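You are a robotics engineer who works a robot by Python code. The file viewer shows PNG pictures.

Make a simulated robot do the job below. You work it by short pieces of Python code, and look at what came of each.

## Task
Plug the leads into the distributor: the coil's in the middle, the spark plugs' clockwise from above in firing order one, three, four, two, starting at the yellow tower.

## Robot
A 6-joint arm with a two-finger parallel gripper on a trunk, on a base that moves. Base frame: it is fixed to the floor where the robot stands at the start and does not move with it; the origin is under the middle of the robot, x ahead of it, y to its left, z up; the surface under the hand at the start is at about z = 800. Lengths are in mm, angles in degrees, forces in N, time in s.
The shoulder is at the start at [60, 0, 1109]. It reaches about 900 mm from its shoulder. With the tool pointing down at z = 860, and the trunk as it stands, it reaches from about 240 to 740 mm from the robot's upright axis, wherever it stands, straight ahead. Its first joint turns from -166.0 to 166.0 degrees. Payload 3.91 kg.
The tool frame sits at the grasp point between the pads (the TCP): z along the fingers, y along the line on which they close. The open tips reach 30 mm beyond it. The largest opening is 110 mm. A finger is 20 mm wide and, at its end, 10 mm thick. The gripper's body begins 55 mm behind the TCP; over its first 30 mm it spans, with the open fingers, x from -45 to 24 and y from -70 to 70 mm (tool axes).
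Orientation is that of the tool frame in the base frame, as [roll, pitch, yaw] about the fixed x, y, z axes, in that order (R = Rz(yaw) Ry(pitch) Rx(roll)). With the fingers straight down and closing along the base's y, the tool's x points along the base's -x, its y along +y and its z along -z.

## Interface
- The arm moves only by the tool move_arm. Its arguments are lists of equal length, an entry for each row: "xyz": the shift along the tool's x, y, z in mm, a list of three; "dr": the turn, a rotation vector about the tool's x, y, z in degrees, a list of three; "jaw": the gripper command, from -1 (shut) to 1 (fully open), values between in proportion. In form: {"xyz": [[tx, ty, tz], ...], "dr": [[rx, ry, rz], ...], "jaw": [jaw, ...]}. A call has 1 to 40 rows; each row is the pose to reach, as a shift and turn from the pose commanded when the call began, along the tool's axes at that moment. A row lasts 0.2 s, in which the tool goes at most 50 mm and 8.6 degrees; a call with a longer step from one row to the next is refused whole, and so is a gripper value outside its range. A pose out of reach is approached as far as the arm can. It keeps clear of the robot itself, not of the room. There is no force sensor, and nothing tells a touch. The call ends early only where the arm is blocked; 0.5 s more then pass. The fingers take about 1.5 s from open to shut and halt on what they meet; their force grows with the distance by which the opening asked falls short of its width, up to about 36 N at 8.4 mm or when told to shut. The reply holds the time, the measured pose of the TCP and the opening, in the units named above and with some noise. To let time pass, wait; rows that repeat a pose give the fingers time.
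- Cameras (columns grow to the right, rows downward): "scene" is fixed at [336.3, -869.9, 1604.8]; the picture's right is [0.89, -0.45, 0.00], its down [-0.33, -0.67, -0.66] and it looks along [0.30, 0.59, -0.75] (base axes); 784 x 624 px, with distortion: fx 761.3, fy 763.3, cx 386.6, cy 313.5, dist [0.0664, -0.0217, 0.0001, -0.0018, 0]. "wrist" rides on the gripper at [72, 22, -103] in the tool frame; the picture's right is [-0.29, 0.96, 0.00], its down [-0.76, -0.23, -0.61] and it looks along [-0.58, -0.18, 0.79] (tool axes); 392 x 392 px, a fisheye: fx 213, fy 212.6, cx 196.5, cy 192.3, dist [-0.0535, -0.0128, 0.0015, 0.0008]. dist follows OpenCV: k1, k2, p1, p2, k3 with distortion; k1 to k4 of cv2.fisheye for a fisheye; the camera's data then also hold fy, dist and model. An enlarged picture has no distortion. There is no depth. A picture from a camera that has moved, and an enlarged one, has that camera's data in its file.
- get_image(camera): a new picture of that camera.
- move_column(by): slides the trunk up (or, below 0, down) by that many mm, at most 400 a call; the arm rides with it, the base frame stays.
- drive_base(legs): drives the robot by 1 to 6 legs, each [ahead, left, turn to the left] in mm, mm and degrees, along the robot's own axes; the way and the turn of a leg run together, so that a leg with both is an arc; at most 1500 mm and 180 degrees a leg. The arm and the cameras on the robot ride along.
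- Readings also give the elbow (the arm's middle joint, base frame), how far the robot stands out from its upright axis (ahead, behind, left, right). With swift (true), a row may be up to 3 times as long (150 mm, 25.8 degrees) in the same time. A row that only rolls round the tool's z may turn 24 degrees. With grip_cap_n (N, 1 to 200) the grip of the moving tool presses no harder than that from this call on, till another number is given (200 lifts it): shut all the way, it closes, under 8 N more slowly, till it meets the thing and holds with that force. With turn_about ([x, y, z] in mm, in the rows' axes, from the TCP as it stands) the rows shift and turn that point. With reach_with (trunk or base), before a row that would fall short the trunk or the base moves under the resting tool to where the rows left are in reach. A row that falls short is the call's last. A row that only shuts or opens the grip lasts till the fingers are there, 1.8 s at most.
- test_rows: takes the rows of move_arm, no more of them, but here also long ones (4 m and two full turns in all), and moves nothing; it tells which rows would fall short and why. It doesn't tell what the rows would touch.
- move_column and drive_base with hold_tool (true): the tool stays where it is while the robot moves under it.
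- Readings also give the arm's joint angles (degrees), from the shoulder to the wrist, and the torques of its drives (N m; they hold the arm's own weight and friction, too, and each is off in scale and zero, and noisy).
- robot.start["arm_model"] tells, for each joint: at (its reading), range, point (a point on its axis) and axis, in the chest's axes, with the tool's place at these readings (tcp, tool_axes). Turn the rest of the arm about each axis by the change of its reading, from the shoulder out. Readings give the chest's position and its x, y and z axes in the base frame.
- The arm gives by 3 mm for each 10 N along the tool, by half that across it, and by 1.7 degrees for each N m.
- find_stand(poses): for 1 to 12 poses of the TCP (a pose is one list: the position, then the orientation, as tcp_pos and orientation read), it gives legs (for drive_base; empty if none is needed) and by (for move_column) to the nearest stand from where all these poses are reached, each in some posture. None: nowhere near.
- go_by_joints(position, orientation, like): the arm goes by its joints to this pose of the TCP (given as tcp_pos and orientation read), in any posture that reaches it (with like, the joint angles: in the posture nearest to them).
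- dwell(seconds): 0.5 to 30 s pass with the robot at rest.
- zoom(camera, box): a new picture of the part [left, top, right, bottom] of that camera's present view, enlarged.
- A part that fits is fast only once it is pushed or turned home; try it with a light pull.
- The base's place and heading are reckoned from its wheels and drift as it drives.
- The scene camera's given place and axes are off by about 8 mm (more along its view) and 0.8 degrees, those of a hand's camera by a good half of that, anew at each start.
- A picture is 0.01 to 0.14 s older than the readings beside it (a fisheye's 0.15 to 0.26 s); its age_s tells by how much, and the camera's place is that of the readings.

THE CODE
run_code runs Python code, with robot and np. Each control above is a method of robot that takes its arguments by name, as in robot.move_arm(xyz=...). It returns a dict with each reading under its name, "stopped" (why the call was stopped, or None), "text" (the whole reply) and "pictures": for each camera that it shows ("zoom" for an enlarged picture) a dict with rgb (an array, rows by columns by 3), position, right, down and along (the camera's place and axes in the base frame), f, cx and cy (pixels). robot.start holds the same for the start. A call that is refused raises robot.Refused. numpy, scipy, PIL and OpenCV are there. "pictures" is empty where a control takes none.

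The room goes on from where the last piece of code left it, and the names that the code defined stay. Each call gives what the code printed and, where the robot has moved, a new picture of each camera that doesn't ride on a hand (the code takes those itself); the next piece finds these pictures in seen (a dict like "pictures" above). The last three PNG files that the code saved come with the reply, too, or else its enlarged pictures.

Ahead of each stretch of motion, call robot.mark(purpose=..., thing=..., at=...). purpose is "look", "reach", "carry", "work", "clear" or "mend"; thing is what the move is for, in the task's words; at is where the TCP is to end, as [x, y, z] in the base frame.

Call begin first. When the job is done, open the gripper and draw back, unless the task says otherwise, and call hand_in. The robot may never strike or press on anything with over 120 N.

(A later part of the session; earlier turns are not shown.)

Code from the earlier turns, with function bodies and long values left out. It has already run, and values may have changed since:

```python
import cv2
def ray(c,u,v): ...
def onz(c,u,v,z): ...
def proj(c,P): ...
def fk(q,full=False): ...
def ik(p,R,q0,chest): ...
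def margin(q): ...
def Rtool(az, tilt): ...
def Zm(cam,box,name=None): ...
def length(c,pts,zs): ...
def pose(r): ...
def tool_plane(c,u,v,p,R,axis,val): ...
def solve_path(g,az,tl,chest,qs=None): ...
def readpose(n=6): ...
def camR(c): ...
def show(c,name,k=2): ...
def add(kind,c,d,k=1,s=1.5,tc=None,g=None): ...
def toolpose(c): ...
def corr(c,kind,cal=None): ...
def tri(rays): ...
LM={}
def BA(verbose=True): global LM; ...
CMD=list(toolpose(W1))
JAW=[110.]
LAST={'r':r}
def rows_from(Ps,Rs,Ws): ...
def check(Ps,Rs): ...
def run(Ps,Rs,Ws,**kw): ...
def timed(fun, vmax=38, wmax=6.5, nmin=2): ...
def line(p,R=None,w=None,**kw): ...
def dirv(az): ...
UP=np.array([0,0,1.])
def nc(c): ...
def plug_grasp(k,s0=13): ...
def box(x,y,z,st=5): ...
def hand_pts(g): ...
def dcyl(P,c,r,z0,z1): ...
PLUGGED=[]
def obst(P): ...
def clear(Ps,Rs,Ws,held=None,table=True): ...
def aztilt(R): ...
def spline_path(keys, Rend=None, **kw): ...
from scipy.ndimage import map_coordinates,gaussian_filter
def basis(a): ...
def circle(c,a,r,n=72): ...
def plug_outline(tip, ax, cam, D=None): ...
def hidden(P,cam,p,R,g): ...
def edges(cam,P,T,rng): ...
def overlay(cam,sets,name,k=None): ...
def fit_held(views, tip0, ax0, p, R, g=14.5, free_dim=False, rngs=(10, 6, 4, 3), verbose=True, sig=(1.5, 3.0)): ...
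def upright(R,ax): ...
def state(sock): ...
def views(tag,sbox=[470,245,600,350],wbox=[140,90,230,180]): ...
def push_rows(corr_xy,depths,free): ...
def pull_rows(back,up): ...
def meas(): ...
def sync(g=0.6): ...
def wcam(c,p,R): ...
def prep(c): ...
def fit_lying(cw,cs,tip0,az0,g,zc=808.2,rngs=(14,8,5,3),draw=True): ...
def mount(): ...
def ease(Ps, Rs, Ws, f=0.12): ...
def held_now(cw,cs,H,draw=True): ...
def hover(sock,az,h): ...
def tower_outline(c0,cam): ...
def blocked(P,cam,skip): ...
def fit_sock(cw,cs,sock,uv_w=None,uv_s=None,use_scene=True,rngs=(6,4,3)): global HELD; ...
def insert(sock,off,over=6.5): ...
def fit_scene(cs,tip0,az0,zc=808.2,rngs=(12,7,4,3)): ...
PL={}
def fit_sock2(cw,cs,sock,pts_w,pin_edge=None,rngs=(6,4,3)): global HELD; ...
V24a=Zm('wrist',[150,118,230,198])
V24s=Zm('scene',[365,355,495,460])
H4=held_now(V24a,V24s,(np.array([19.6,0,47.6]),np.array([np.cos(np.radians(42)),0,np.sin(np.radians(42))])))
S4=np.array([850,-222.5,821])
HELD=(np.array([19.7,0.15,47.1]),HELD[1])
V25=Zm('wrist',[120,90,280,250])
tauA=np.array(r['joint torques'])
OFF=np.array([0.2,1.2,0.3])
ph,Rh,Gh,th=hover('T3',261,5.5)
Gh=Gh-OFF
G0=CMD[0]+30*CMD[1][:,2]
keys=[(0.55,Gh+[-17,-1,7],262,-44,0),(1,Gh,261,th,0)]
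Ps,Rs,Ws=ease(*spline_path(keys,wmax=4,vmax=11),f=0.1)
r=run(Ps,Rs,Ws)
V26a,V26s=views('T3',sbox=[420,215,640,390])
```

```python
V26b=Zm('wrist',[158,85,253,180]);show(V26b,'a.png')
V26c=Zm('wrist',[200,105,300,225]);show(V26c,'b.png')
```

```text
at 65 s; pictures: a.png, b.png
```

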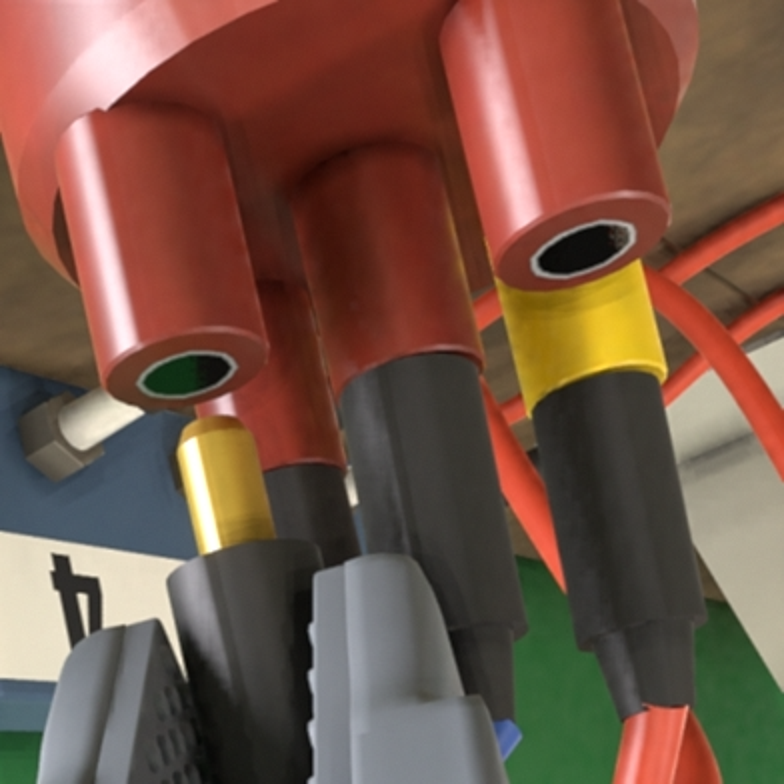

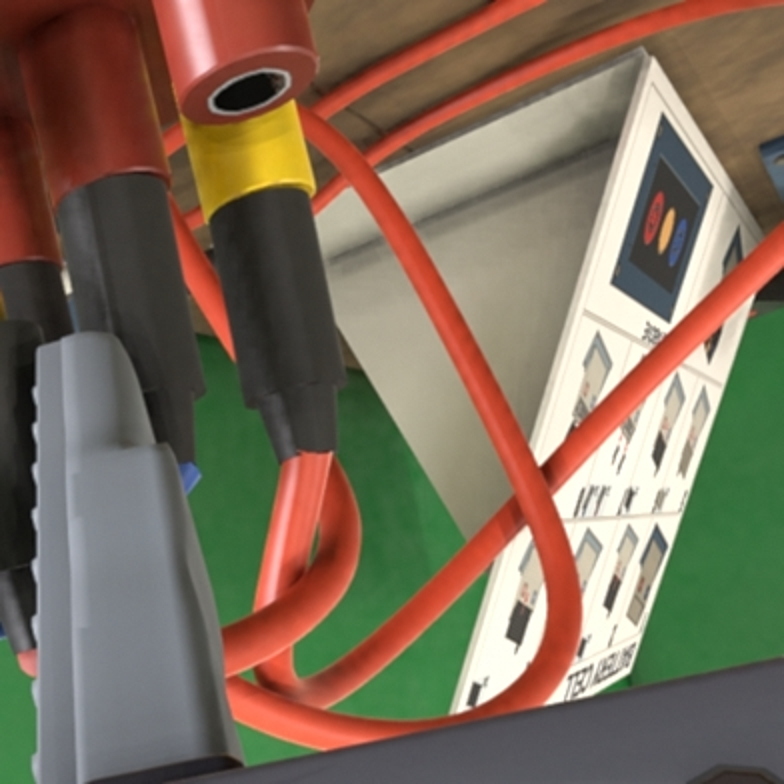

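```python
def hole_centre(c,uv2,rad=4.75):
    # refine a socket's centre from its bright ring
    rgb=c['rgb'].astype(float);g=rgb.min(2);u0,v0=(np.array(uv2)+.5)/2-.5
    pts=[]
    for a in np.radians(np.arange(0,360,6)):
        d=np.array([np.cos(a),np.sin(a)]);ts=np.arange(5,34,0.2);q=np.array([u0,v0])+np.outer(ts,d)
        pr=map_coordinates(gaussian_filter(g,0.6),[q[:,1],q[:,0]],order=3);j=np.argmax(pr[:np.argmax(pr>130)+18]) if (pr>130).any() else None
        if j is not None: pts.append(q[j])
    e=cv2.fitEllipse(np.array(pts,np.float32));print(len(pts),e);return tuple((np.array(e[0])+.5)*2-.5)
h3=hole_centre(V26b,(187,375));h4=hole_centre(V26b,(584,250));print(h3,h4)
pf,Rf,off=fit_sock2(V26b,V26s,'T3',dict(T3=h3,T4=h4))
pm,Rm=pf,Rf;wc=wcam(V26b,pf,Rf)
overlay(wc,[(circle(LM[k],UP,8.35,36),(0,255,255)) for k in('C','Y','T2','T3','T4')]+[(circle(LM[k]+30*UP,UP,7.8,36),(0,255,0)) for k in('C','Y')],'b.png')
```

```text
11 ((86.57430267333984, 189.5172119140625), (50.70372772216797, 64.9980697631836), 171.0468292236328)
22 ((291.3647155761719, 124.20459747314453), (21.695722579956055, 51.99606704711914), 69.51914978027344)
(np.float64(173.6486053466797), np.float64(379.534423828125)) (np.float64(583.2294311523438), np.float64(248.90919494628906))
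dpose [-0.53  1.37 -0.5   0.01 -0.01  0.02] held [19.94  0.1  47.   41.2   0.07]
tip - socket [-1.09  1.03  5.83] axis [  0.48  -1.01 -99.99] pose - cmd [-1.19  2.57  0.77]
at 65 s; pictures: a.png, b.png
```

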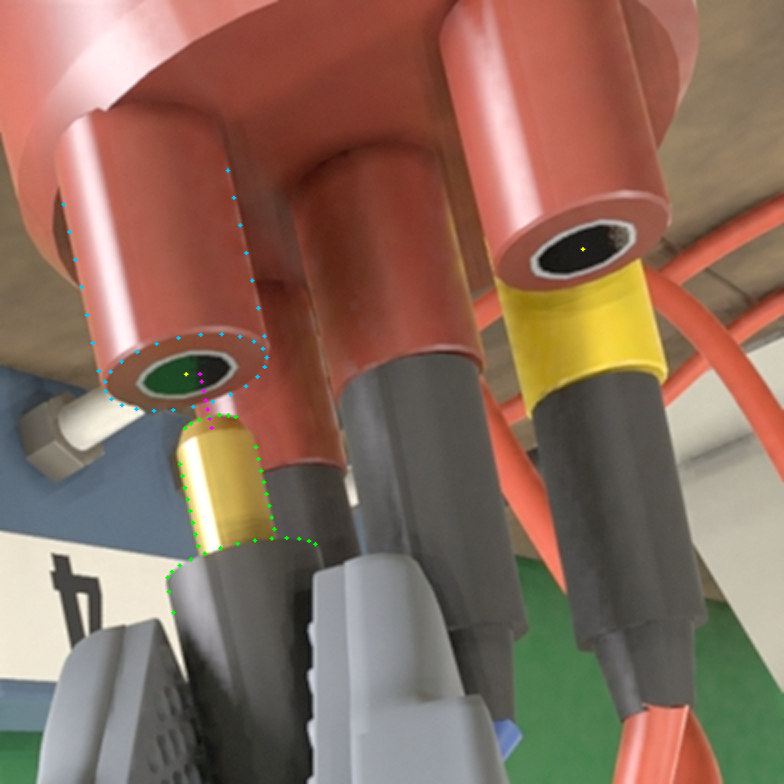

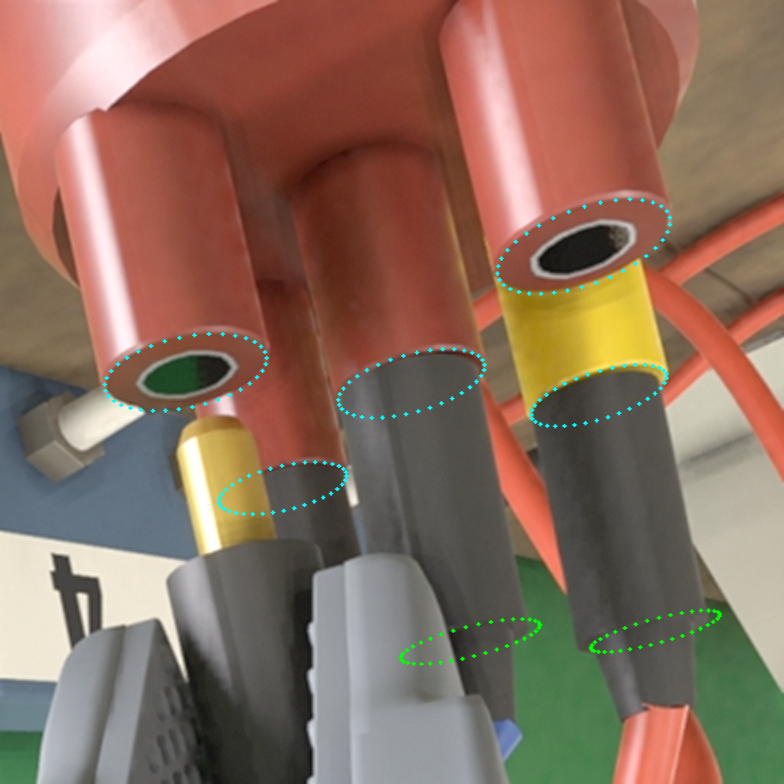

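```python
pf,Rf,off=fit_sock2(V26b,V26s,'T3',dict(T3=(186.5,374.5),T4=h4))
robot.mark(purpose='work',thing="push spark plug 4's plug home",at=(pf-20*UP).tolist())
r=insert('T3',off,over=7);state('T3')
V27a,V27s=views('T3',sbox=[420,215,640,390],wbox=[155,115,220,180]);show(LAST['c'],'c.png')
```

```text
dpose [-0.53  1.06 -0.36  0.01 -0.01  0.02] held [19.94  0.1  47.   41.2   0.07]
tip - socket [-1.1   0.71  5.97] axis [  0.47  -1.01 -99.99] pose - cmd [-1.19  2.25  0.91]
t 66.2 stopped None tcp [ 787.8 -441.9  963.2] cam-derived [ 787.59 -441.73  964.39] minus cmd [-1.26  2.01  3.82] rot [ 0.12 -0.47  0.09] grip 14.2
  q [4.1, 53.4, 0.0, 79.6, 59.8, 59.5, -122.9] tau [1.67, -16.36, 0.06, -4.87, 0.52, -0.61, -0.01] chest [203.8, -565.2, 1109.8]
dtau [-0.88  2.1   0.14  1.15 -0.48 -0.37 -0.03]
t 67.3 stopped None tcp [ 788.7 -442.4  953.6] cam-derived [ 788.81 -442.27  953.92] minus cmd [-0.41 -0.94  8.06] rot [ 0.28 -0.47  0.13] grip 14.2
  q [4.2, 54.8, 0.0, 79.2, 60.5, 59.2, -124.0] tau [0.66, -12.18, -0.16, -4.25, -0.05, -1.66, -0.01] chest [202.8, -563.9, 1109.7]
dtau [-1.89  6.28 -0.08  1.77 -1.05 -1.42 -0.03]
tip - socket [  1.2   -0.2  -14.28] axis [   0.82    0.49 -100.  ]
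at 67 s; pictures: scene, a.png, b.png, c.png
```

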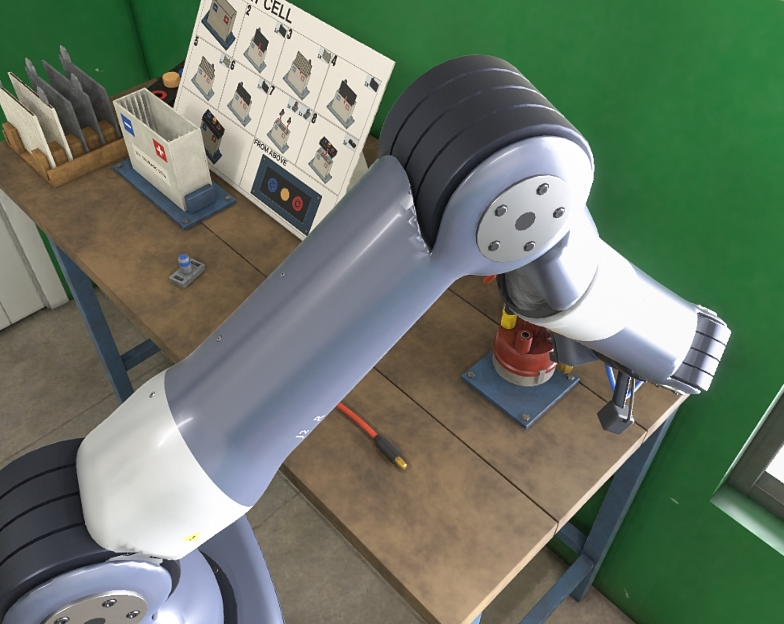

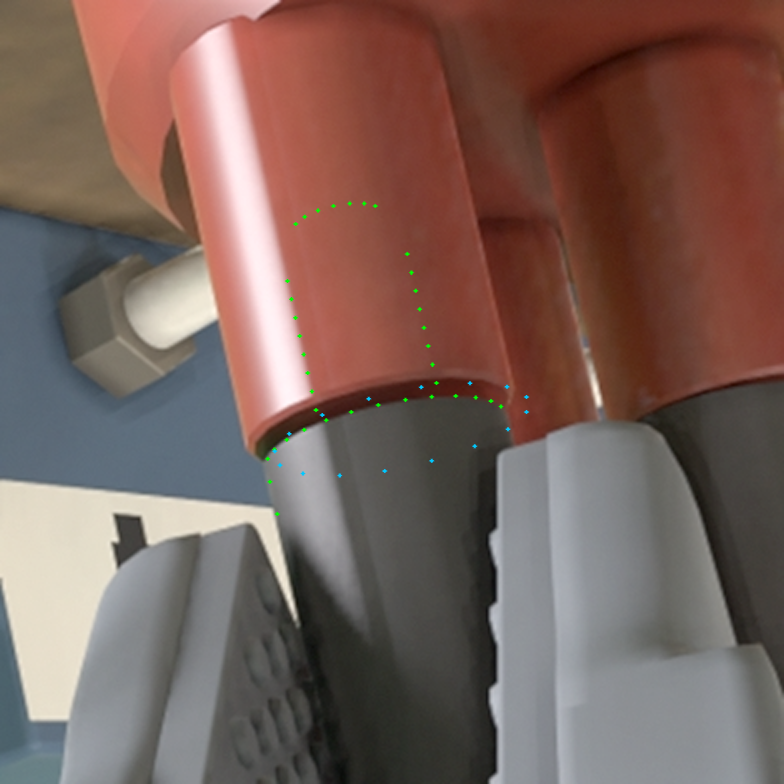

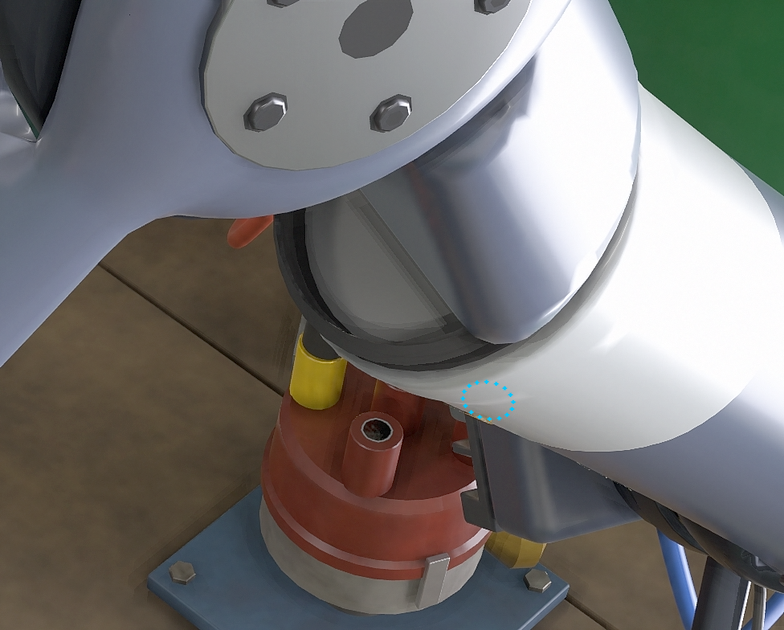

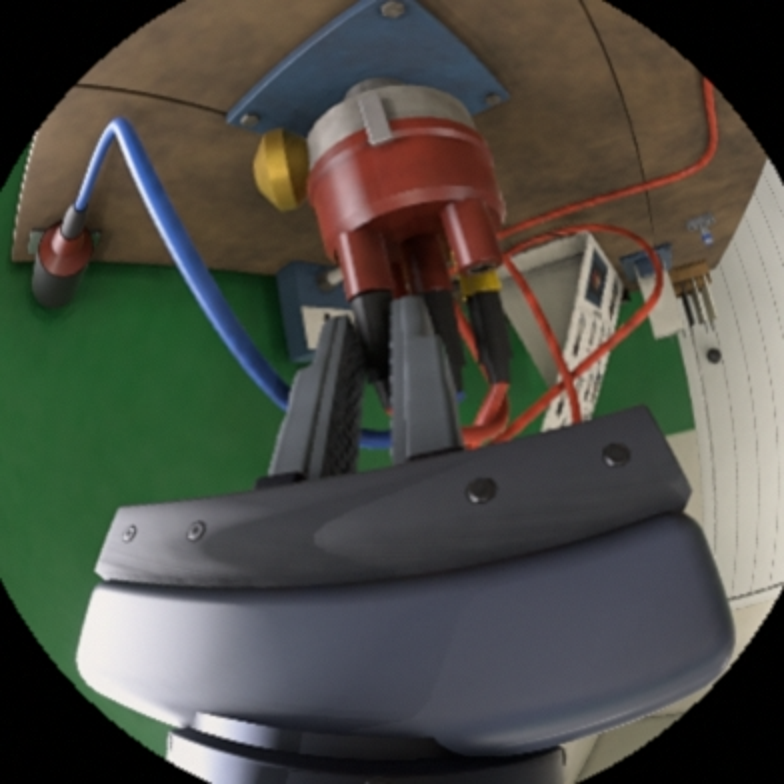

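```python
r=run(*push_rows([0,0],[2,2.9,3],0));print('dtau',np.array(r['joint torques'])-LAST['tau0']);state('T3')
V28a,V28s=views('T3',sbox=[420,215,640,390],wbox=[155,115,220,180])
```

```text
t 68.2 stopped None tcp [ 788.6 -442.5  953.5] cam-derived [ 788.93 -442.09  953.62] minus cmd [-0.46 -1.8  10.76] rot [ 0.48 -0.58  0.03] grip 14.2
  q [4.2, 54.9, 0.0, 79.2, 60.8, 59.2, -124.3] tau [-0.38, -7.58, -0.15, -2.0, -0.84, -2.2, -0.1] chest [202.4, -564.2, 1109.7]
dtau [-2.93 10.88 -0.07  4.02 -1.84 -1.96 -0.12]
tip - socket [  1.44   0.13 -14.5 ] axis [  1.01   0.84 -99.99]
at 68 s; pictures: scene, a.png, b.png
```

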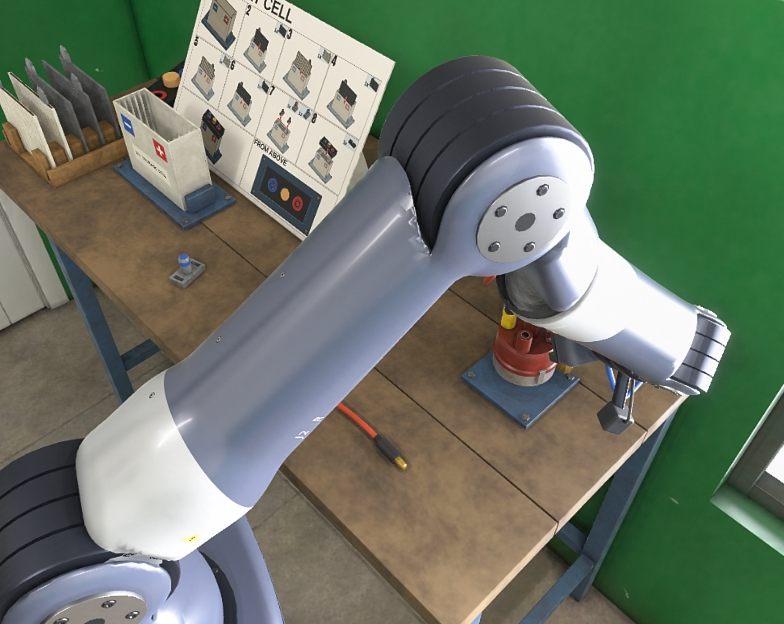

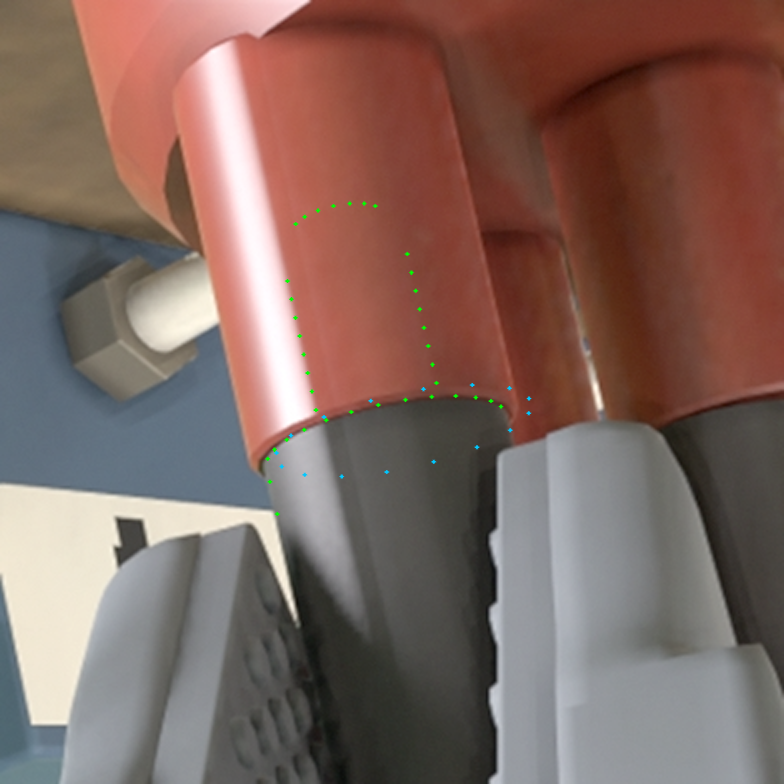

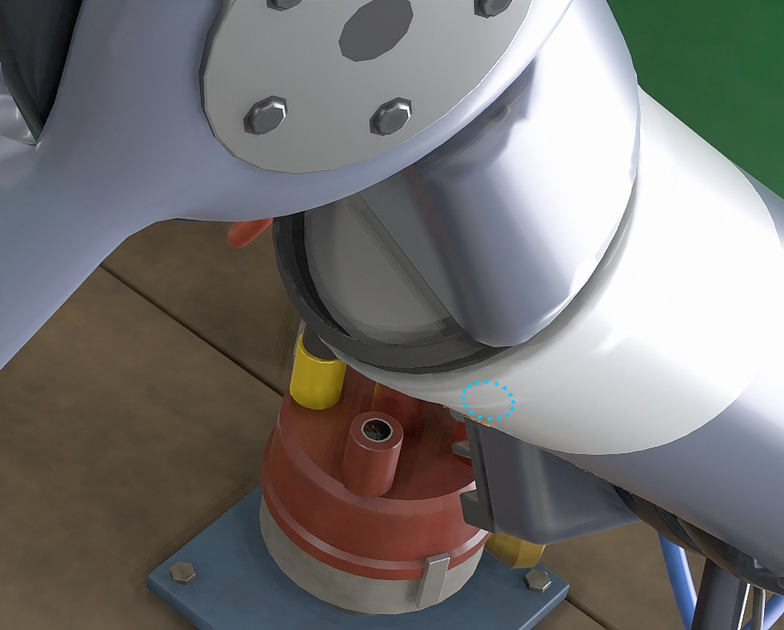

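```python
robot.mark(purpose='work',thing="try spark plug 4's plug with a light pull",at=meas()[0].tolist())
r=run(*pull_rows(9.3,3.2));print('dtau',np.array(r['joint torques'])-LAST['tau0']);state('T3')
V29a,V29s=views('T3',sbox=[420,215,640,390],wbox=[155,115,220,180])
V29b=Zm('wrist',[160,110,290,240]);show(V29b,'c.png')
```

```text
t 69.1 stopped None tcp [ 788.8 -441.9  953.9] cam-derived [ 789.71 -441.94  953.41] minus cmd [ 1.    2.66 -1.95] rot [-0.35 -0.2   0.1 ] grip 14.2
  q [4.1, 54.3, 0.0, 79.6, 59.9, 58.9, -123.5] tau [1.28, -21.0, -0.2, -6.95, 1.38, 0.27, 0.07] chest [203.7, -563.3, 1108.6]
dtau [-1.27 -2.54 -0.12 -0.93  0.38  0.51  0.05]
tip - socket [  1.89  -0.39 -15.05] axis [   0.35   -0.61 -100.  ]
at 69 s; pictures: scene, a.png, b.png, c.png
```

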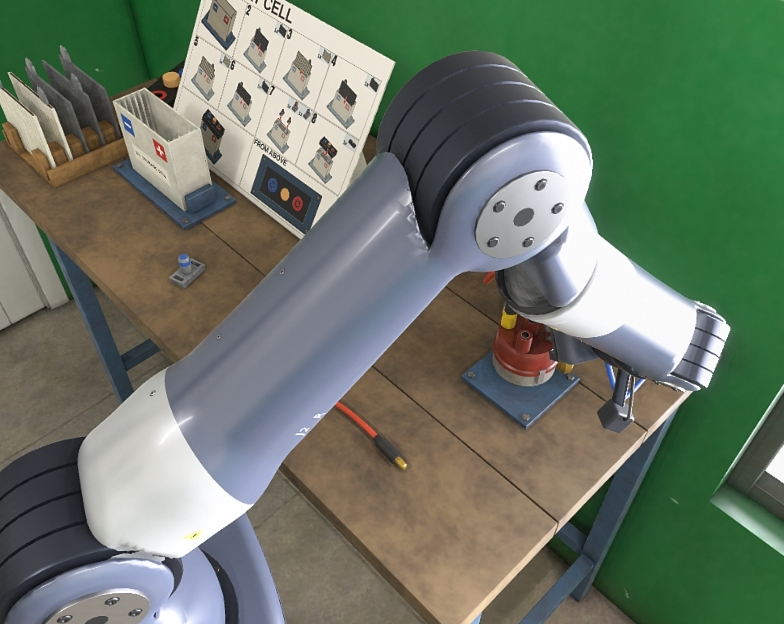

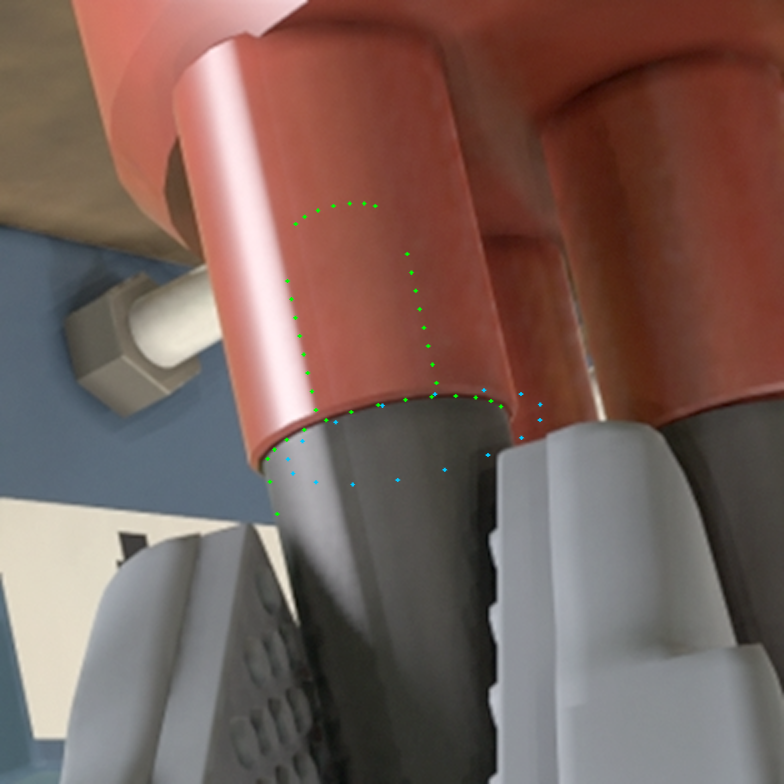

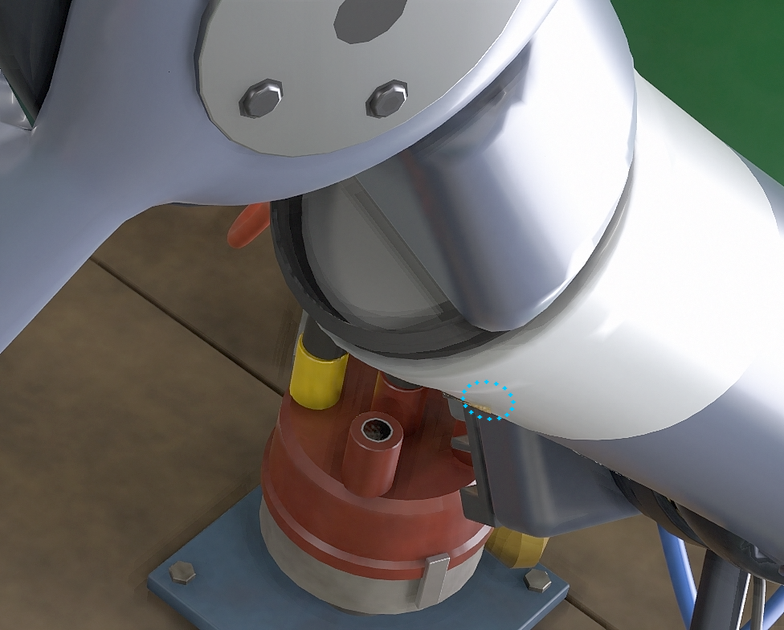

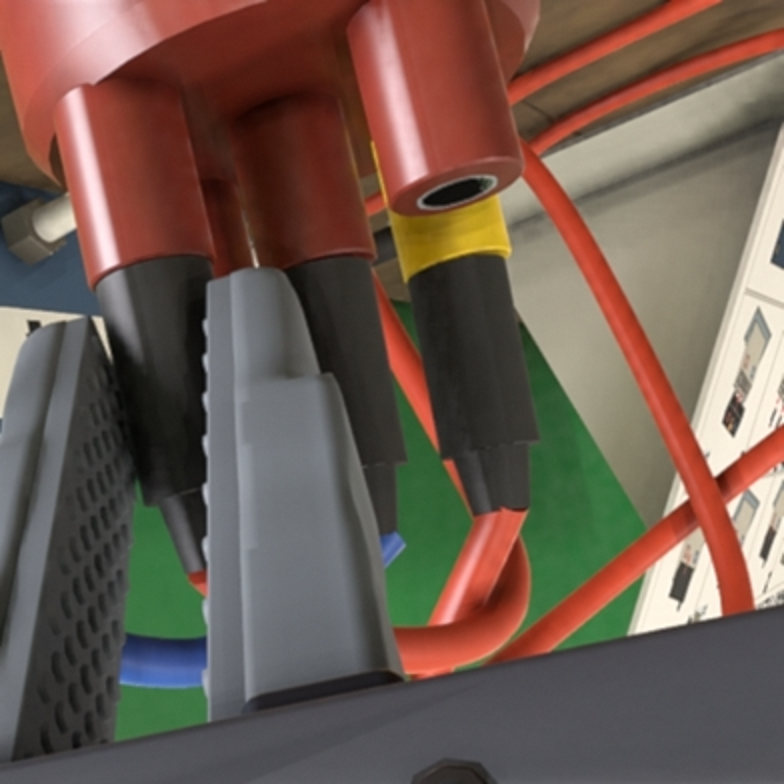

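```python
PLUGGED.append('T3')
p,R=CMD;fw=R[:,2].copy();fw[2]=0;fw/=np.linalg.norm(fw)
rel=p-2.3*UP+0.8*fw;Rrel=R.copy()
Sp=Zm('scene',[345,400,475,505]);t_,a_,P_=fit_scene(Sp,*PL['b']);print(t_,a_);PL['b']=(t_,a_)
OFF=np.array([0.3,1.2,0.6])
tb,azb=PL['b'];Gb=tb-27.7*dirv(azb);Gb[2]=808.5;Gb-=OFF;Rb=Rtool(azb,42)
save=(CMD[0].copy(),CMD[1].copy(),JAW[0]);CMD[0]=rel;JAW[0]=22
G0=rel+30*R[:,2]
keys=[(0.13,G0-26*Rrel[:,2]+2*UP+[-1,0,0],261,-47,22),(0.3,np.array([745,-462,966.]),265,-32,24),(0.55,np.array([630,-452,925.]),276,4,26),(0.8,Gb-45*Rb[:,2]+26*UP,azb-1,34,26),(0.94,Gb-13*Rb[:,2]+8*UP,azb,42,26),(1,Gb,azb,42,26)]
Ps,Rs,Ws=ease(*spline_path(keys,wmax=7.8,vmax=30),f=0.2);Ws=[22 if w<24 else 26 for w in Ws];check(Ps,Rs);clear(Ps,Rs,Ws)
CMD[0],CMD[1],JAW[0]=save
robot.mark(purpose='clear',thing="spark plug 4's plug",at=rel.tolist())
r=run([rel,rel],[Rrel,Rrel],[0,22])
assert r['grip_width']>20
robot.mark(purpose='reach',thing="spark plug 2's lead",at=(Gb-30*Rb[:,2]).tolist())
r=run(Ps,Rs,Ws)
V30a=Zm('wrist',[145,112,245,212]);V30s=Zm('scene',[325,390,455,495])
pf,Rf,tipb,azb2=fit_lying(V30a,V30s,tb,azb,26.0)
print('tip in tool',Rf.T@(tipb-pf),'tip centre',pf+30*Rf[:,2]);S30=Zm('scene',[400,200,630,385],'c.png')
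```

```text
[ 576.   -452.85  808.2 ] 283.7290369630234
rows 18 ik err 0.0 margin 47 max dq 12 min|J6| 44 end q [-46.49  61.57   0.    98.11 -42.84  55.32 -20.55]
clearance fingers/body/plug
[[  1.  11.  25.  36.  48.  52.  58.  72.  84.  97. 103.  90.  74.  50.  26.   8.   3.   1.]
 [ 67.  85. 102. 105.  98.  88.  81.  74.  70.  78.  93. 106. 119.  97.  66.  48.  42.  41.]]
t 70.7 stopped None tcp [ 787.4 -442.   954.2] cam-derived [ 789.45 -441.66  953.37] minus cmd [0.62 2.15 0.31] rot [-0.36 -0.17  0.08] grip 22.2
  q [4.0, 54.3, 0.0, 79.6, 59.9, 58.8, -123.4] tau [-0.21, -18.11, -0.22, -4.53, 0.63, 0.4, -0.06] chest [203.6, -563.7, 1108.9]
t 74.8 stopped None tcp [ 562.2 -406.1  830.4] cam-derived [ 564.36 -404.94  829.24] minus cmd [ 0.    2.7  -0.95] rot [-0.09 -0.13 -0.16] grip 26.4
  q [-46.8, 61.8, 0.0, 98.1, -42.6, 55.4, -20.1] tau [-0.21, -15.75, -0.2, -1.07, -0.27, 0.66, 0.01] chest [204.3, -564.3, 1109.3]
dpose [ 0.41 -0.35  0.13  0.01 -0.    0.  ] tip [ 575.94 -452.79  808.17] az 283.2329464264759 pitch 0.2813230381668535 [np.int64(72), np.int64(64)]
tip in tool [21.32 -0.81 48.69] tip centre [ 568.48 -425.43  807.71]
at 75 s; pictures: scene, a.png, b.png, c.png
```

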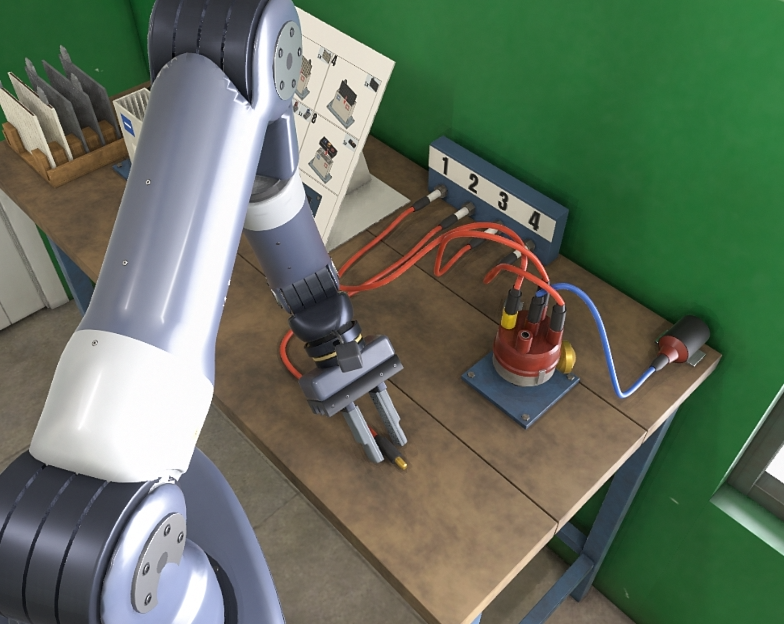

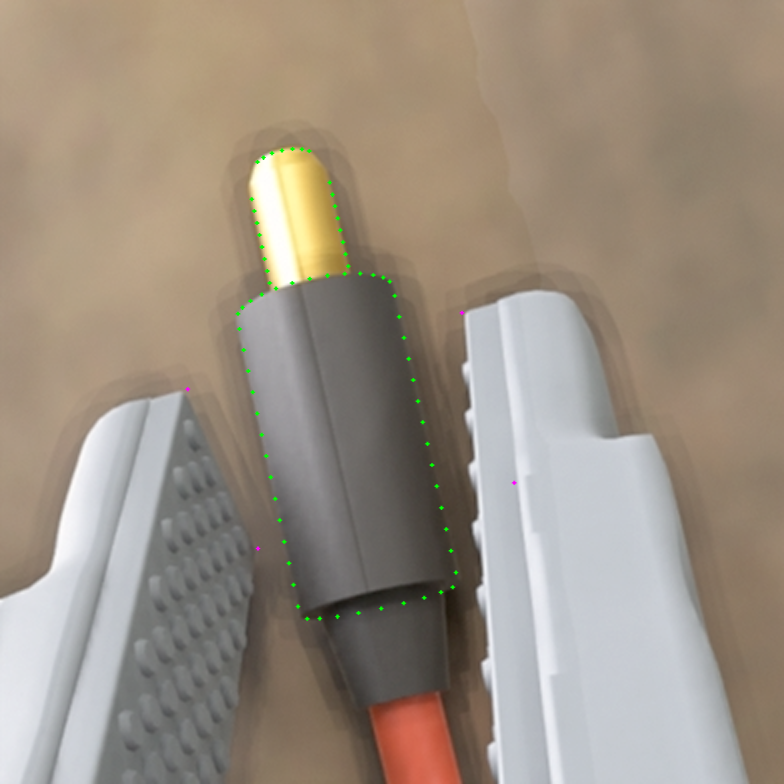

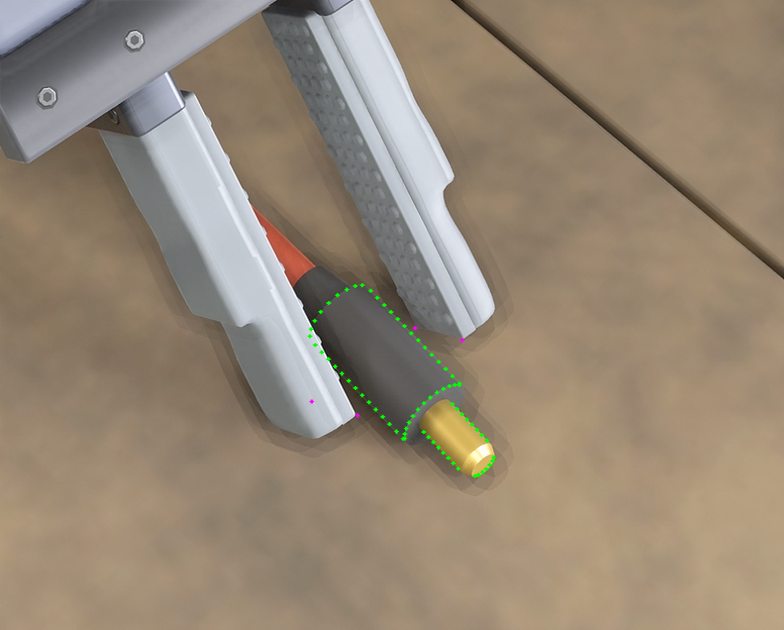

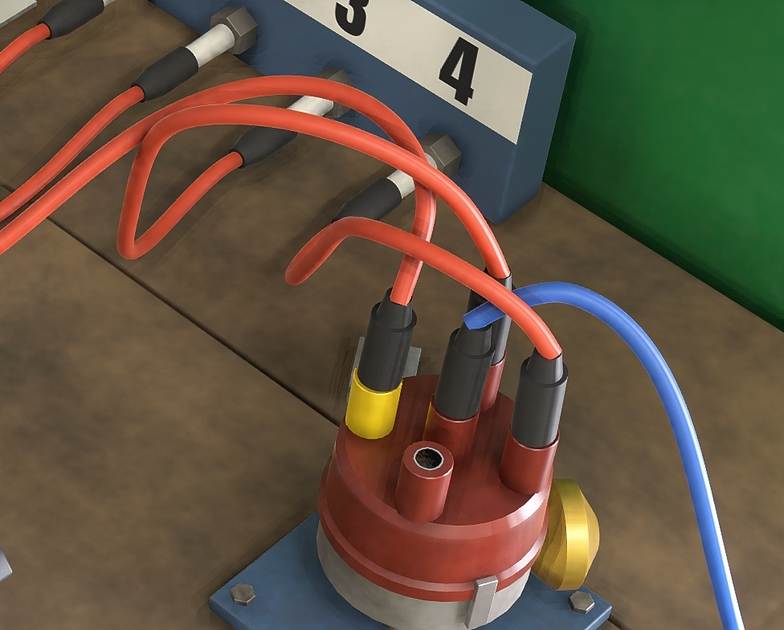

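```python
r=run([CMD[0]],[CMD[1]],[0])
V31a=Zm('wrist',[150,118,230,198]);V31s=Zm('scene',[325,390,455,495])
H2=held_now(V31a,V31s,(np.array([21.3,0,48.5]),np.array([np.cos(np.radians(42)),0,np.sin(np.radians(42))])))
HELD=(H2[0]*[1,0.5,1],H2[1]*[1,0,1]/np.linalg.norm(H2[1]*[1,0,1]))
OFF=np.array([0.0,1.8,0.3])
G0=CMD[0]+30*CMD[1][:,2]
ph,Rh,Gh,th=hover('T4',250,6);Gh=Gh-OFF
keys=[(0.14,G0+[3,4,38],282,35,0),(0.52,np.array([635,-425,930.]),268,-5,0),(0.86,Gh+[-22,-8,13],253,-41,0),(1,Gh,250,th,0)]
Ps,Rs,Ws=ease(*spline_path(keys,wmax=7,vmax=26),f=0.1);check(Ps,Rs);clear(Ps,Rs,Ws,HELD)
```

```text
t 75.7 stopped None tcp [ 562.3 -406.1  830.9] cam-derived [ 564.41 -404.98  829.64] minus cmd [ 0.05  2.67 -0.55] rot [-0.15 -0.11 -0.16] grip 14.4
  q [-46.8, 61.7, 0.0, 98.1, -42.6, 55.5, -20.2] tau [0.16, -15.92, 0.05, -1.22, -0.18, 0.74, -0.04] chest [204.4, -564.3, 1109.3]
held [21.33  0.52 48.31 41.59  0.8 ] sd [0.17 0.1  0.35 0.44 0.29] n [np.int64(43)] rms 0.24384453259215105
tip world [ 574.2  -452.56  808.8 ] axis [ 22.1  -97.52   1.05]
rows 18 ik err 0.0 margin 46 max dq 9 min|J6| 42 end q [   2.95   44.67    0.     95.43   70.62   49.1  -126.07]
clearance fingers/body/plug
[[  8.  24.  48.  67.  83.  97. 100.  90.  82.  75.  65.  55.  49.  40.  27.  17.  14.  13.]
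 [ 49.  69.  99.  99.  93.  84.  74.  68.  69.  75.  83.  88.  91.  95.  96.  86.  81.  81.]
 [  7.  22.  44.  60.  72.  82.  91.  99.  92.  81.  71.  59.  46.  32.  18.   7.   2.   2.]]
at 76 s; pictures: scene, a.png, b.png
```

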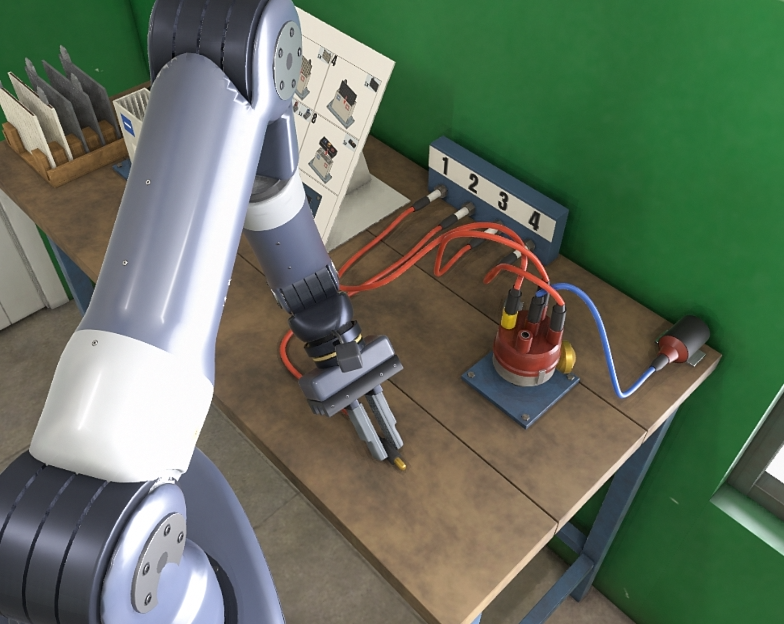

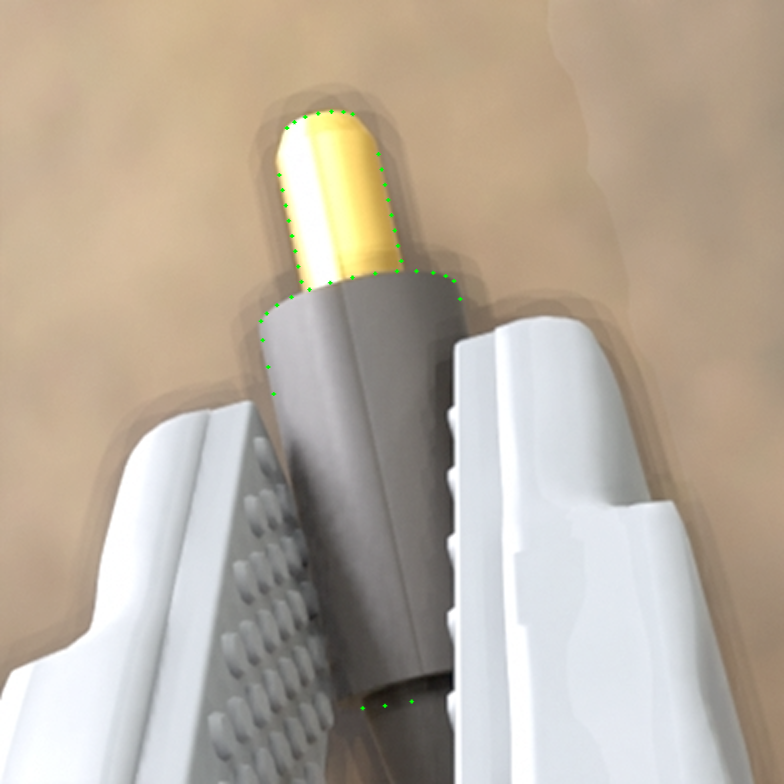

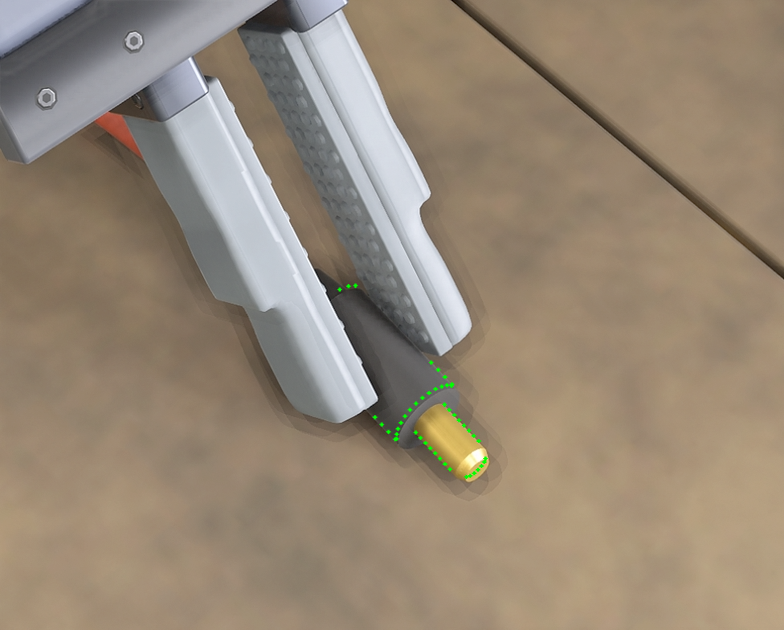

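```python
robot.mark(purpose='carry',thing="spark plug 2's lead to the last tower",at=(ph-21*UP).tolist())
r=run(Ps,Rs,Ws);state('T4')
V32a,V32s=views('T4',sbox=[460,270,590,375]);show(LAST['c'],'c.png')
```

```text
t 79.7 stopped None tcp [ 743.8 -436.1  976. ] cam-derived [ 742.83 -436.89  976.17] minus cmd [-0.72  0.54  0.14] rot [ 0.07 -0.17 -0.14] grip 14.3
  q [2.9, 44.6, 0.0, 95.7, 71.1, 48.9, -126.5] tau [-0.18, -15.86, -0.14, -4.15, 0.53, 0.51, 0.04] chest [204.1, -563.6, 1109.0]
tip - socket [-0.53 -1.22  5.89] axis [   0.29    0.11 -100.  ]
at 80 s; pictures: scene, a.png, b.png, c.png
```

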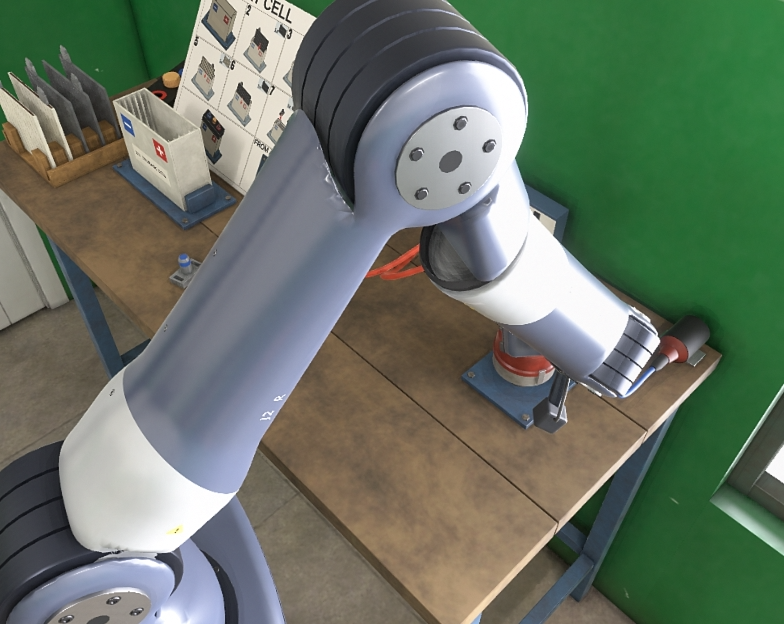

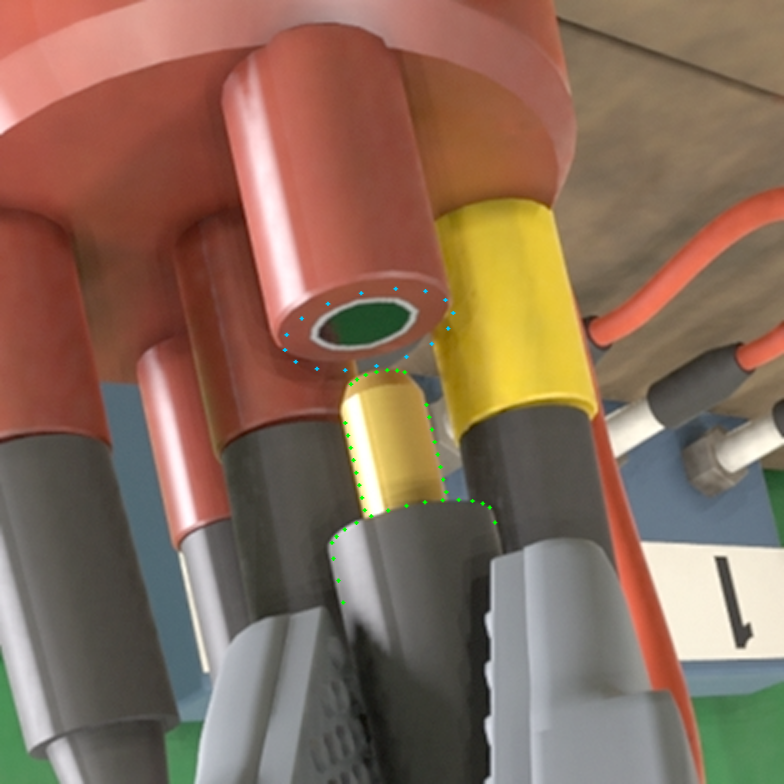

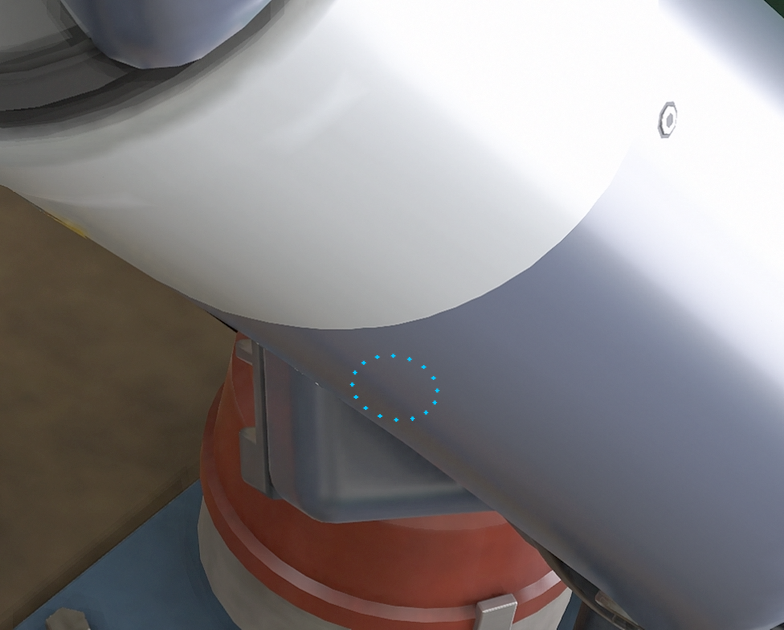

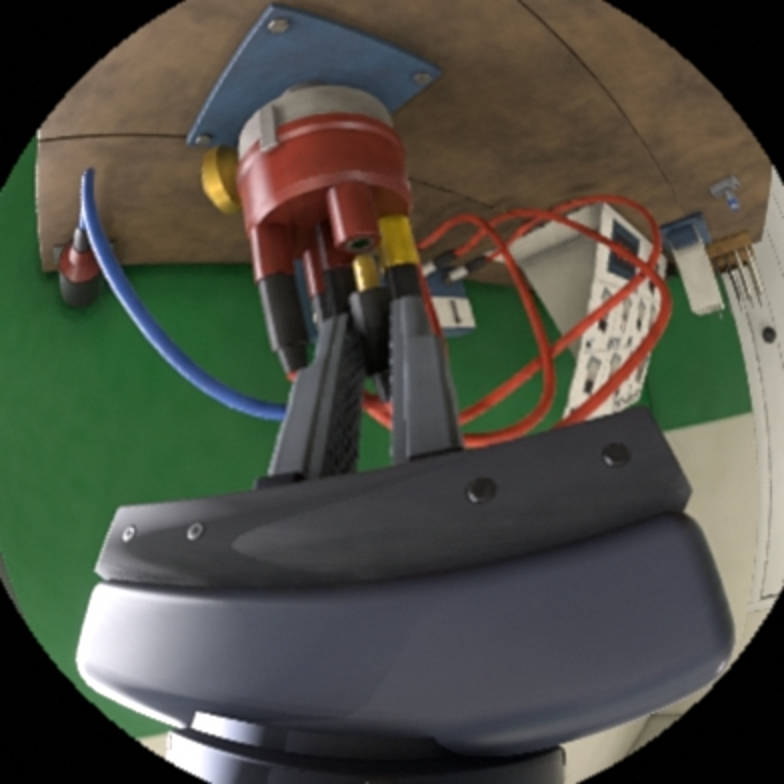

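```python
V32b=Zm('wrist',[90,5,225,80]);pm,Rm=meas()
wc=wcam(V32b,pm,Rm);print(proj(wc,[LM[k] for k in('B1','B2','B3')])*2+.5);show(V32b,'c.png')
pf,Rf,off=fit_sock2(V32a,V32s,'T4',dict(T4=(365,323)))
wc=wcam(V32b,pf,Rf);print(proj(wc,[LM[k] for k in('B1','B2','B3')])*2+.5)
overlay(wc,[(np.array([LM[k] for k in('B1','B2','B3')]),(255,0,0))],'c.png')
wc=wcam(V32a,pf,Rf)
overlay(wc,[(circle(LM[k],UP,8.35,36),(0,255,255)) for k in('C','Y','T2','T3','T4')],'b.png')
```

```text
[[705.91 546.05]
 [371.87 297.5 ]
 [266.29 667.95]]
dpose [-0.06  0.86  0.49  0.03  0.01  0.  ] held [21.51  0.21 48.14 41.58  0.03]
tip - socket [-0.16 -0.2   6.27] axis [   0.2     0.15 -100.  ] pose - cmd [-0.3   1.8   0.54]
[[703.7  542.04]
 [366.71 290.28]
 [262.55 664.69]]
at 80 s; pictures: a.png, c.png, b.png
```

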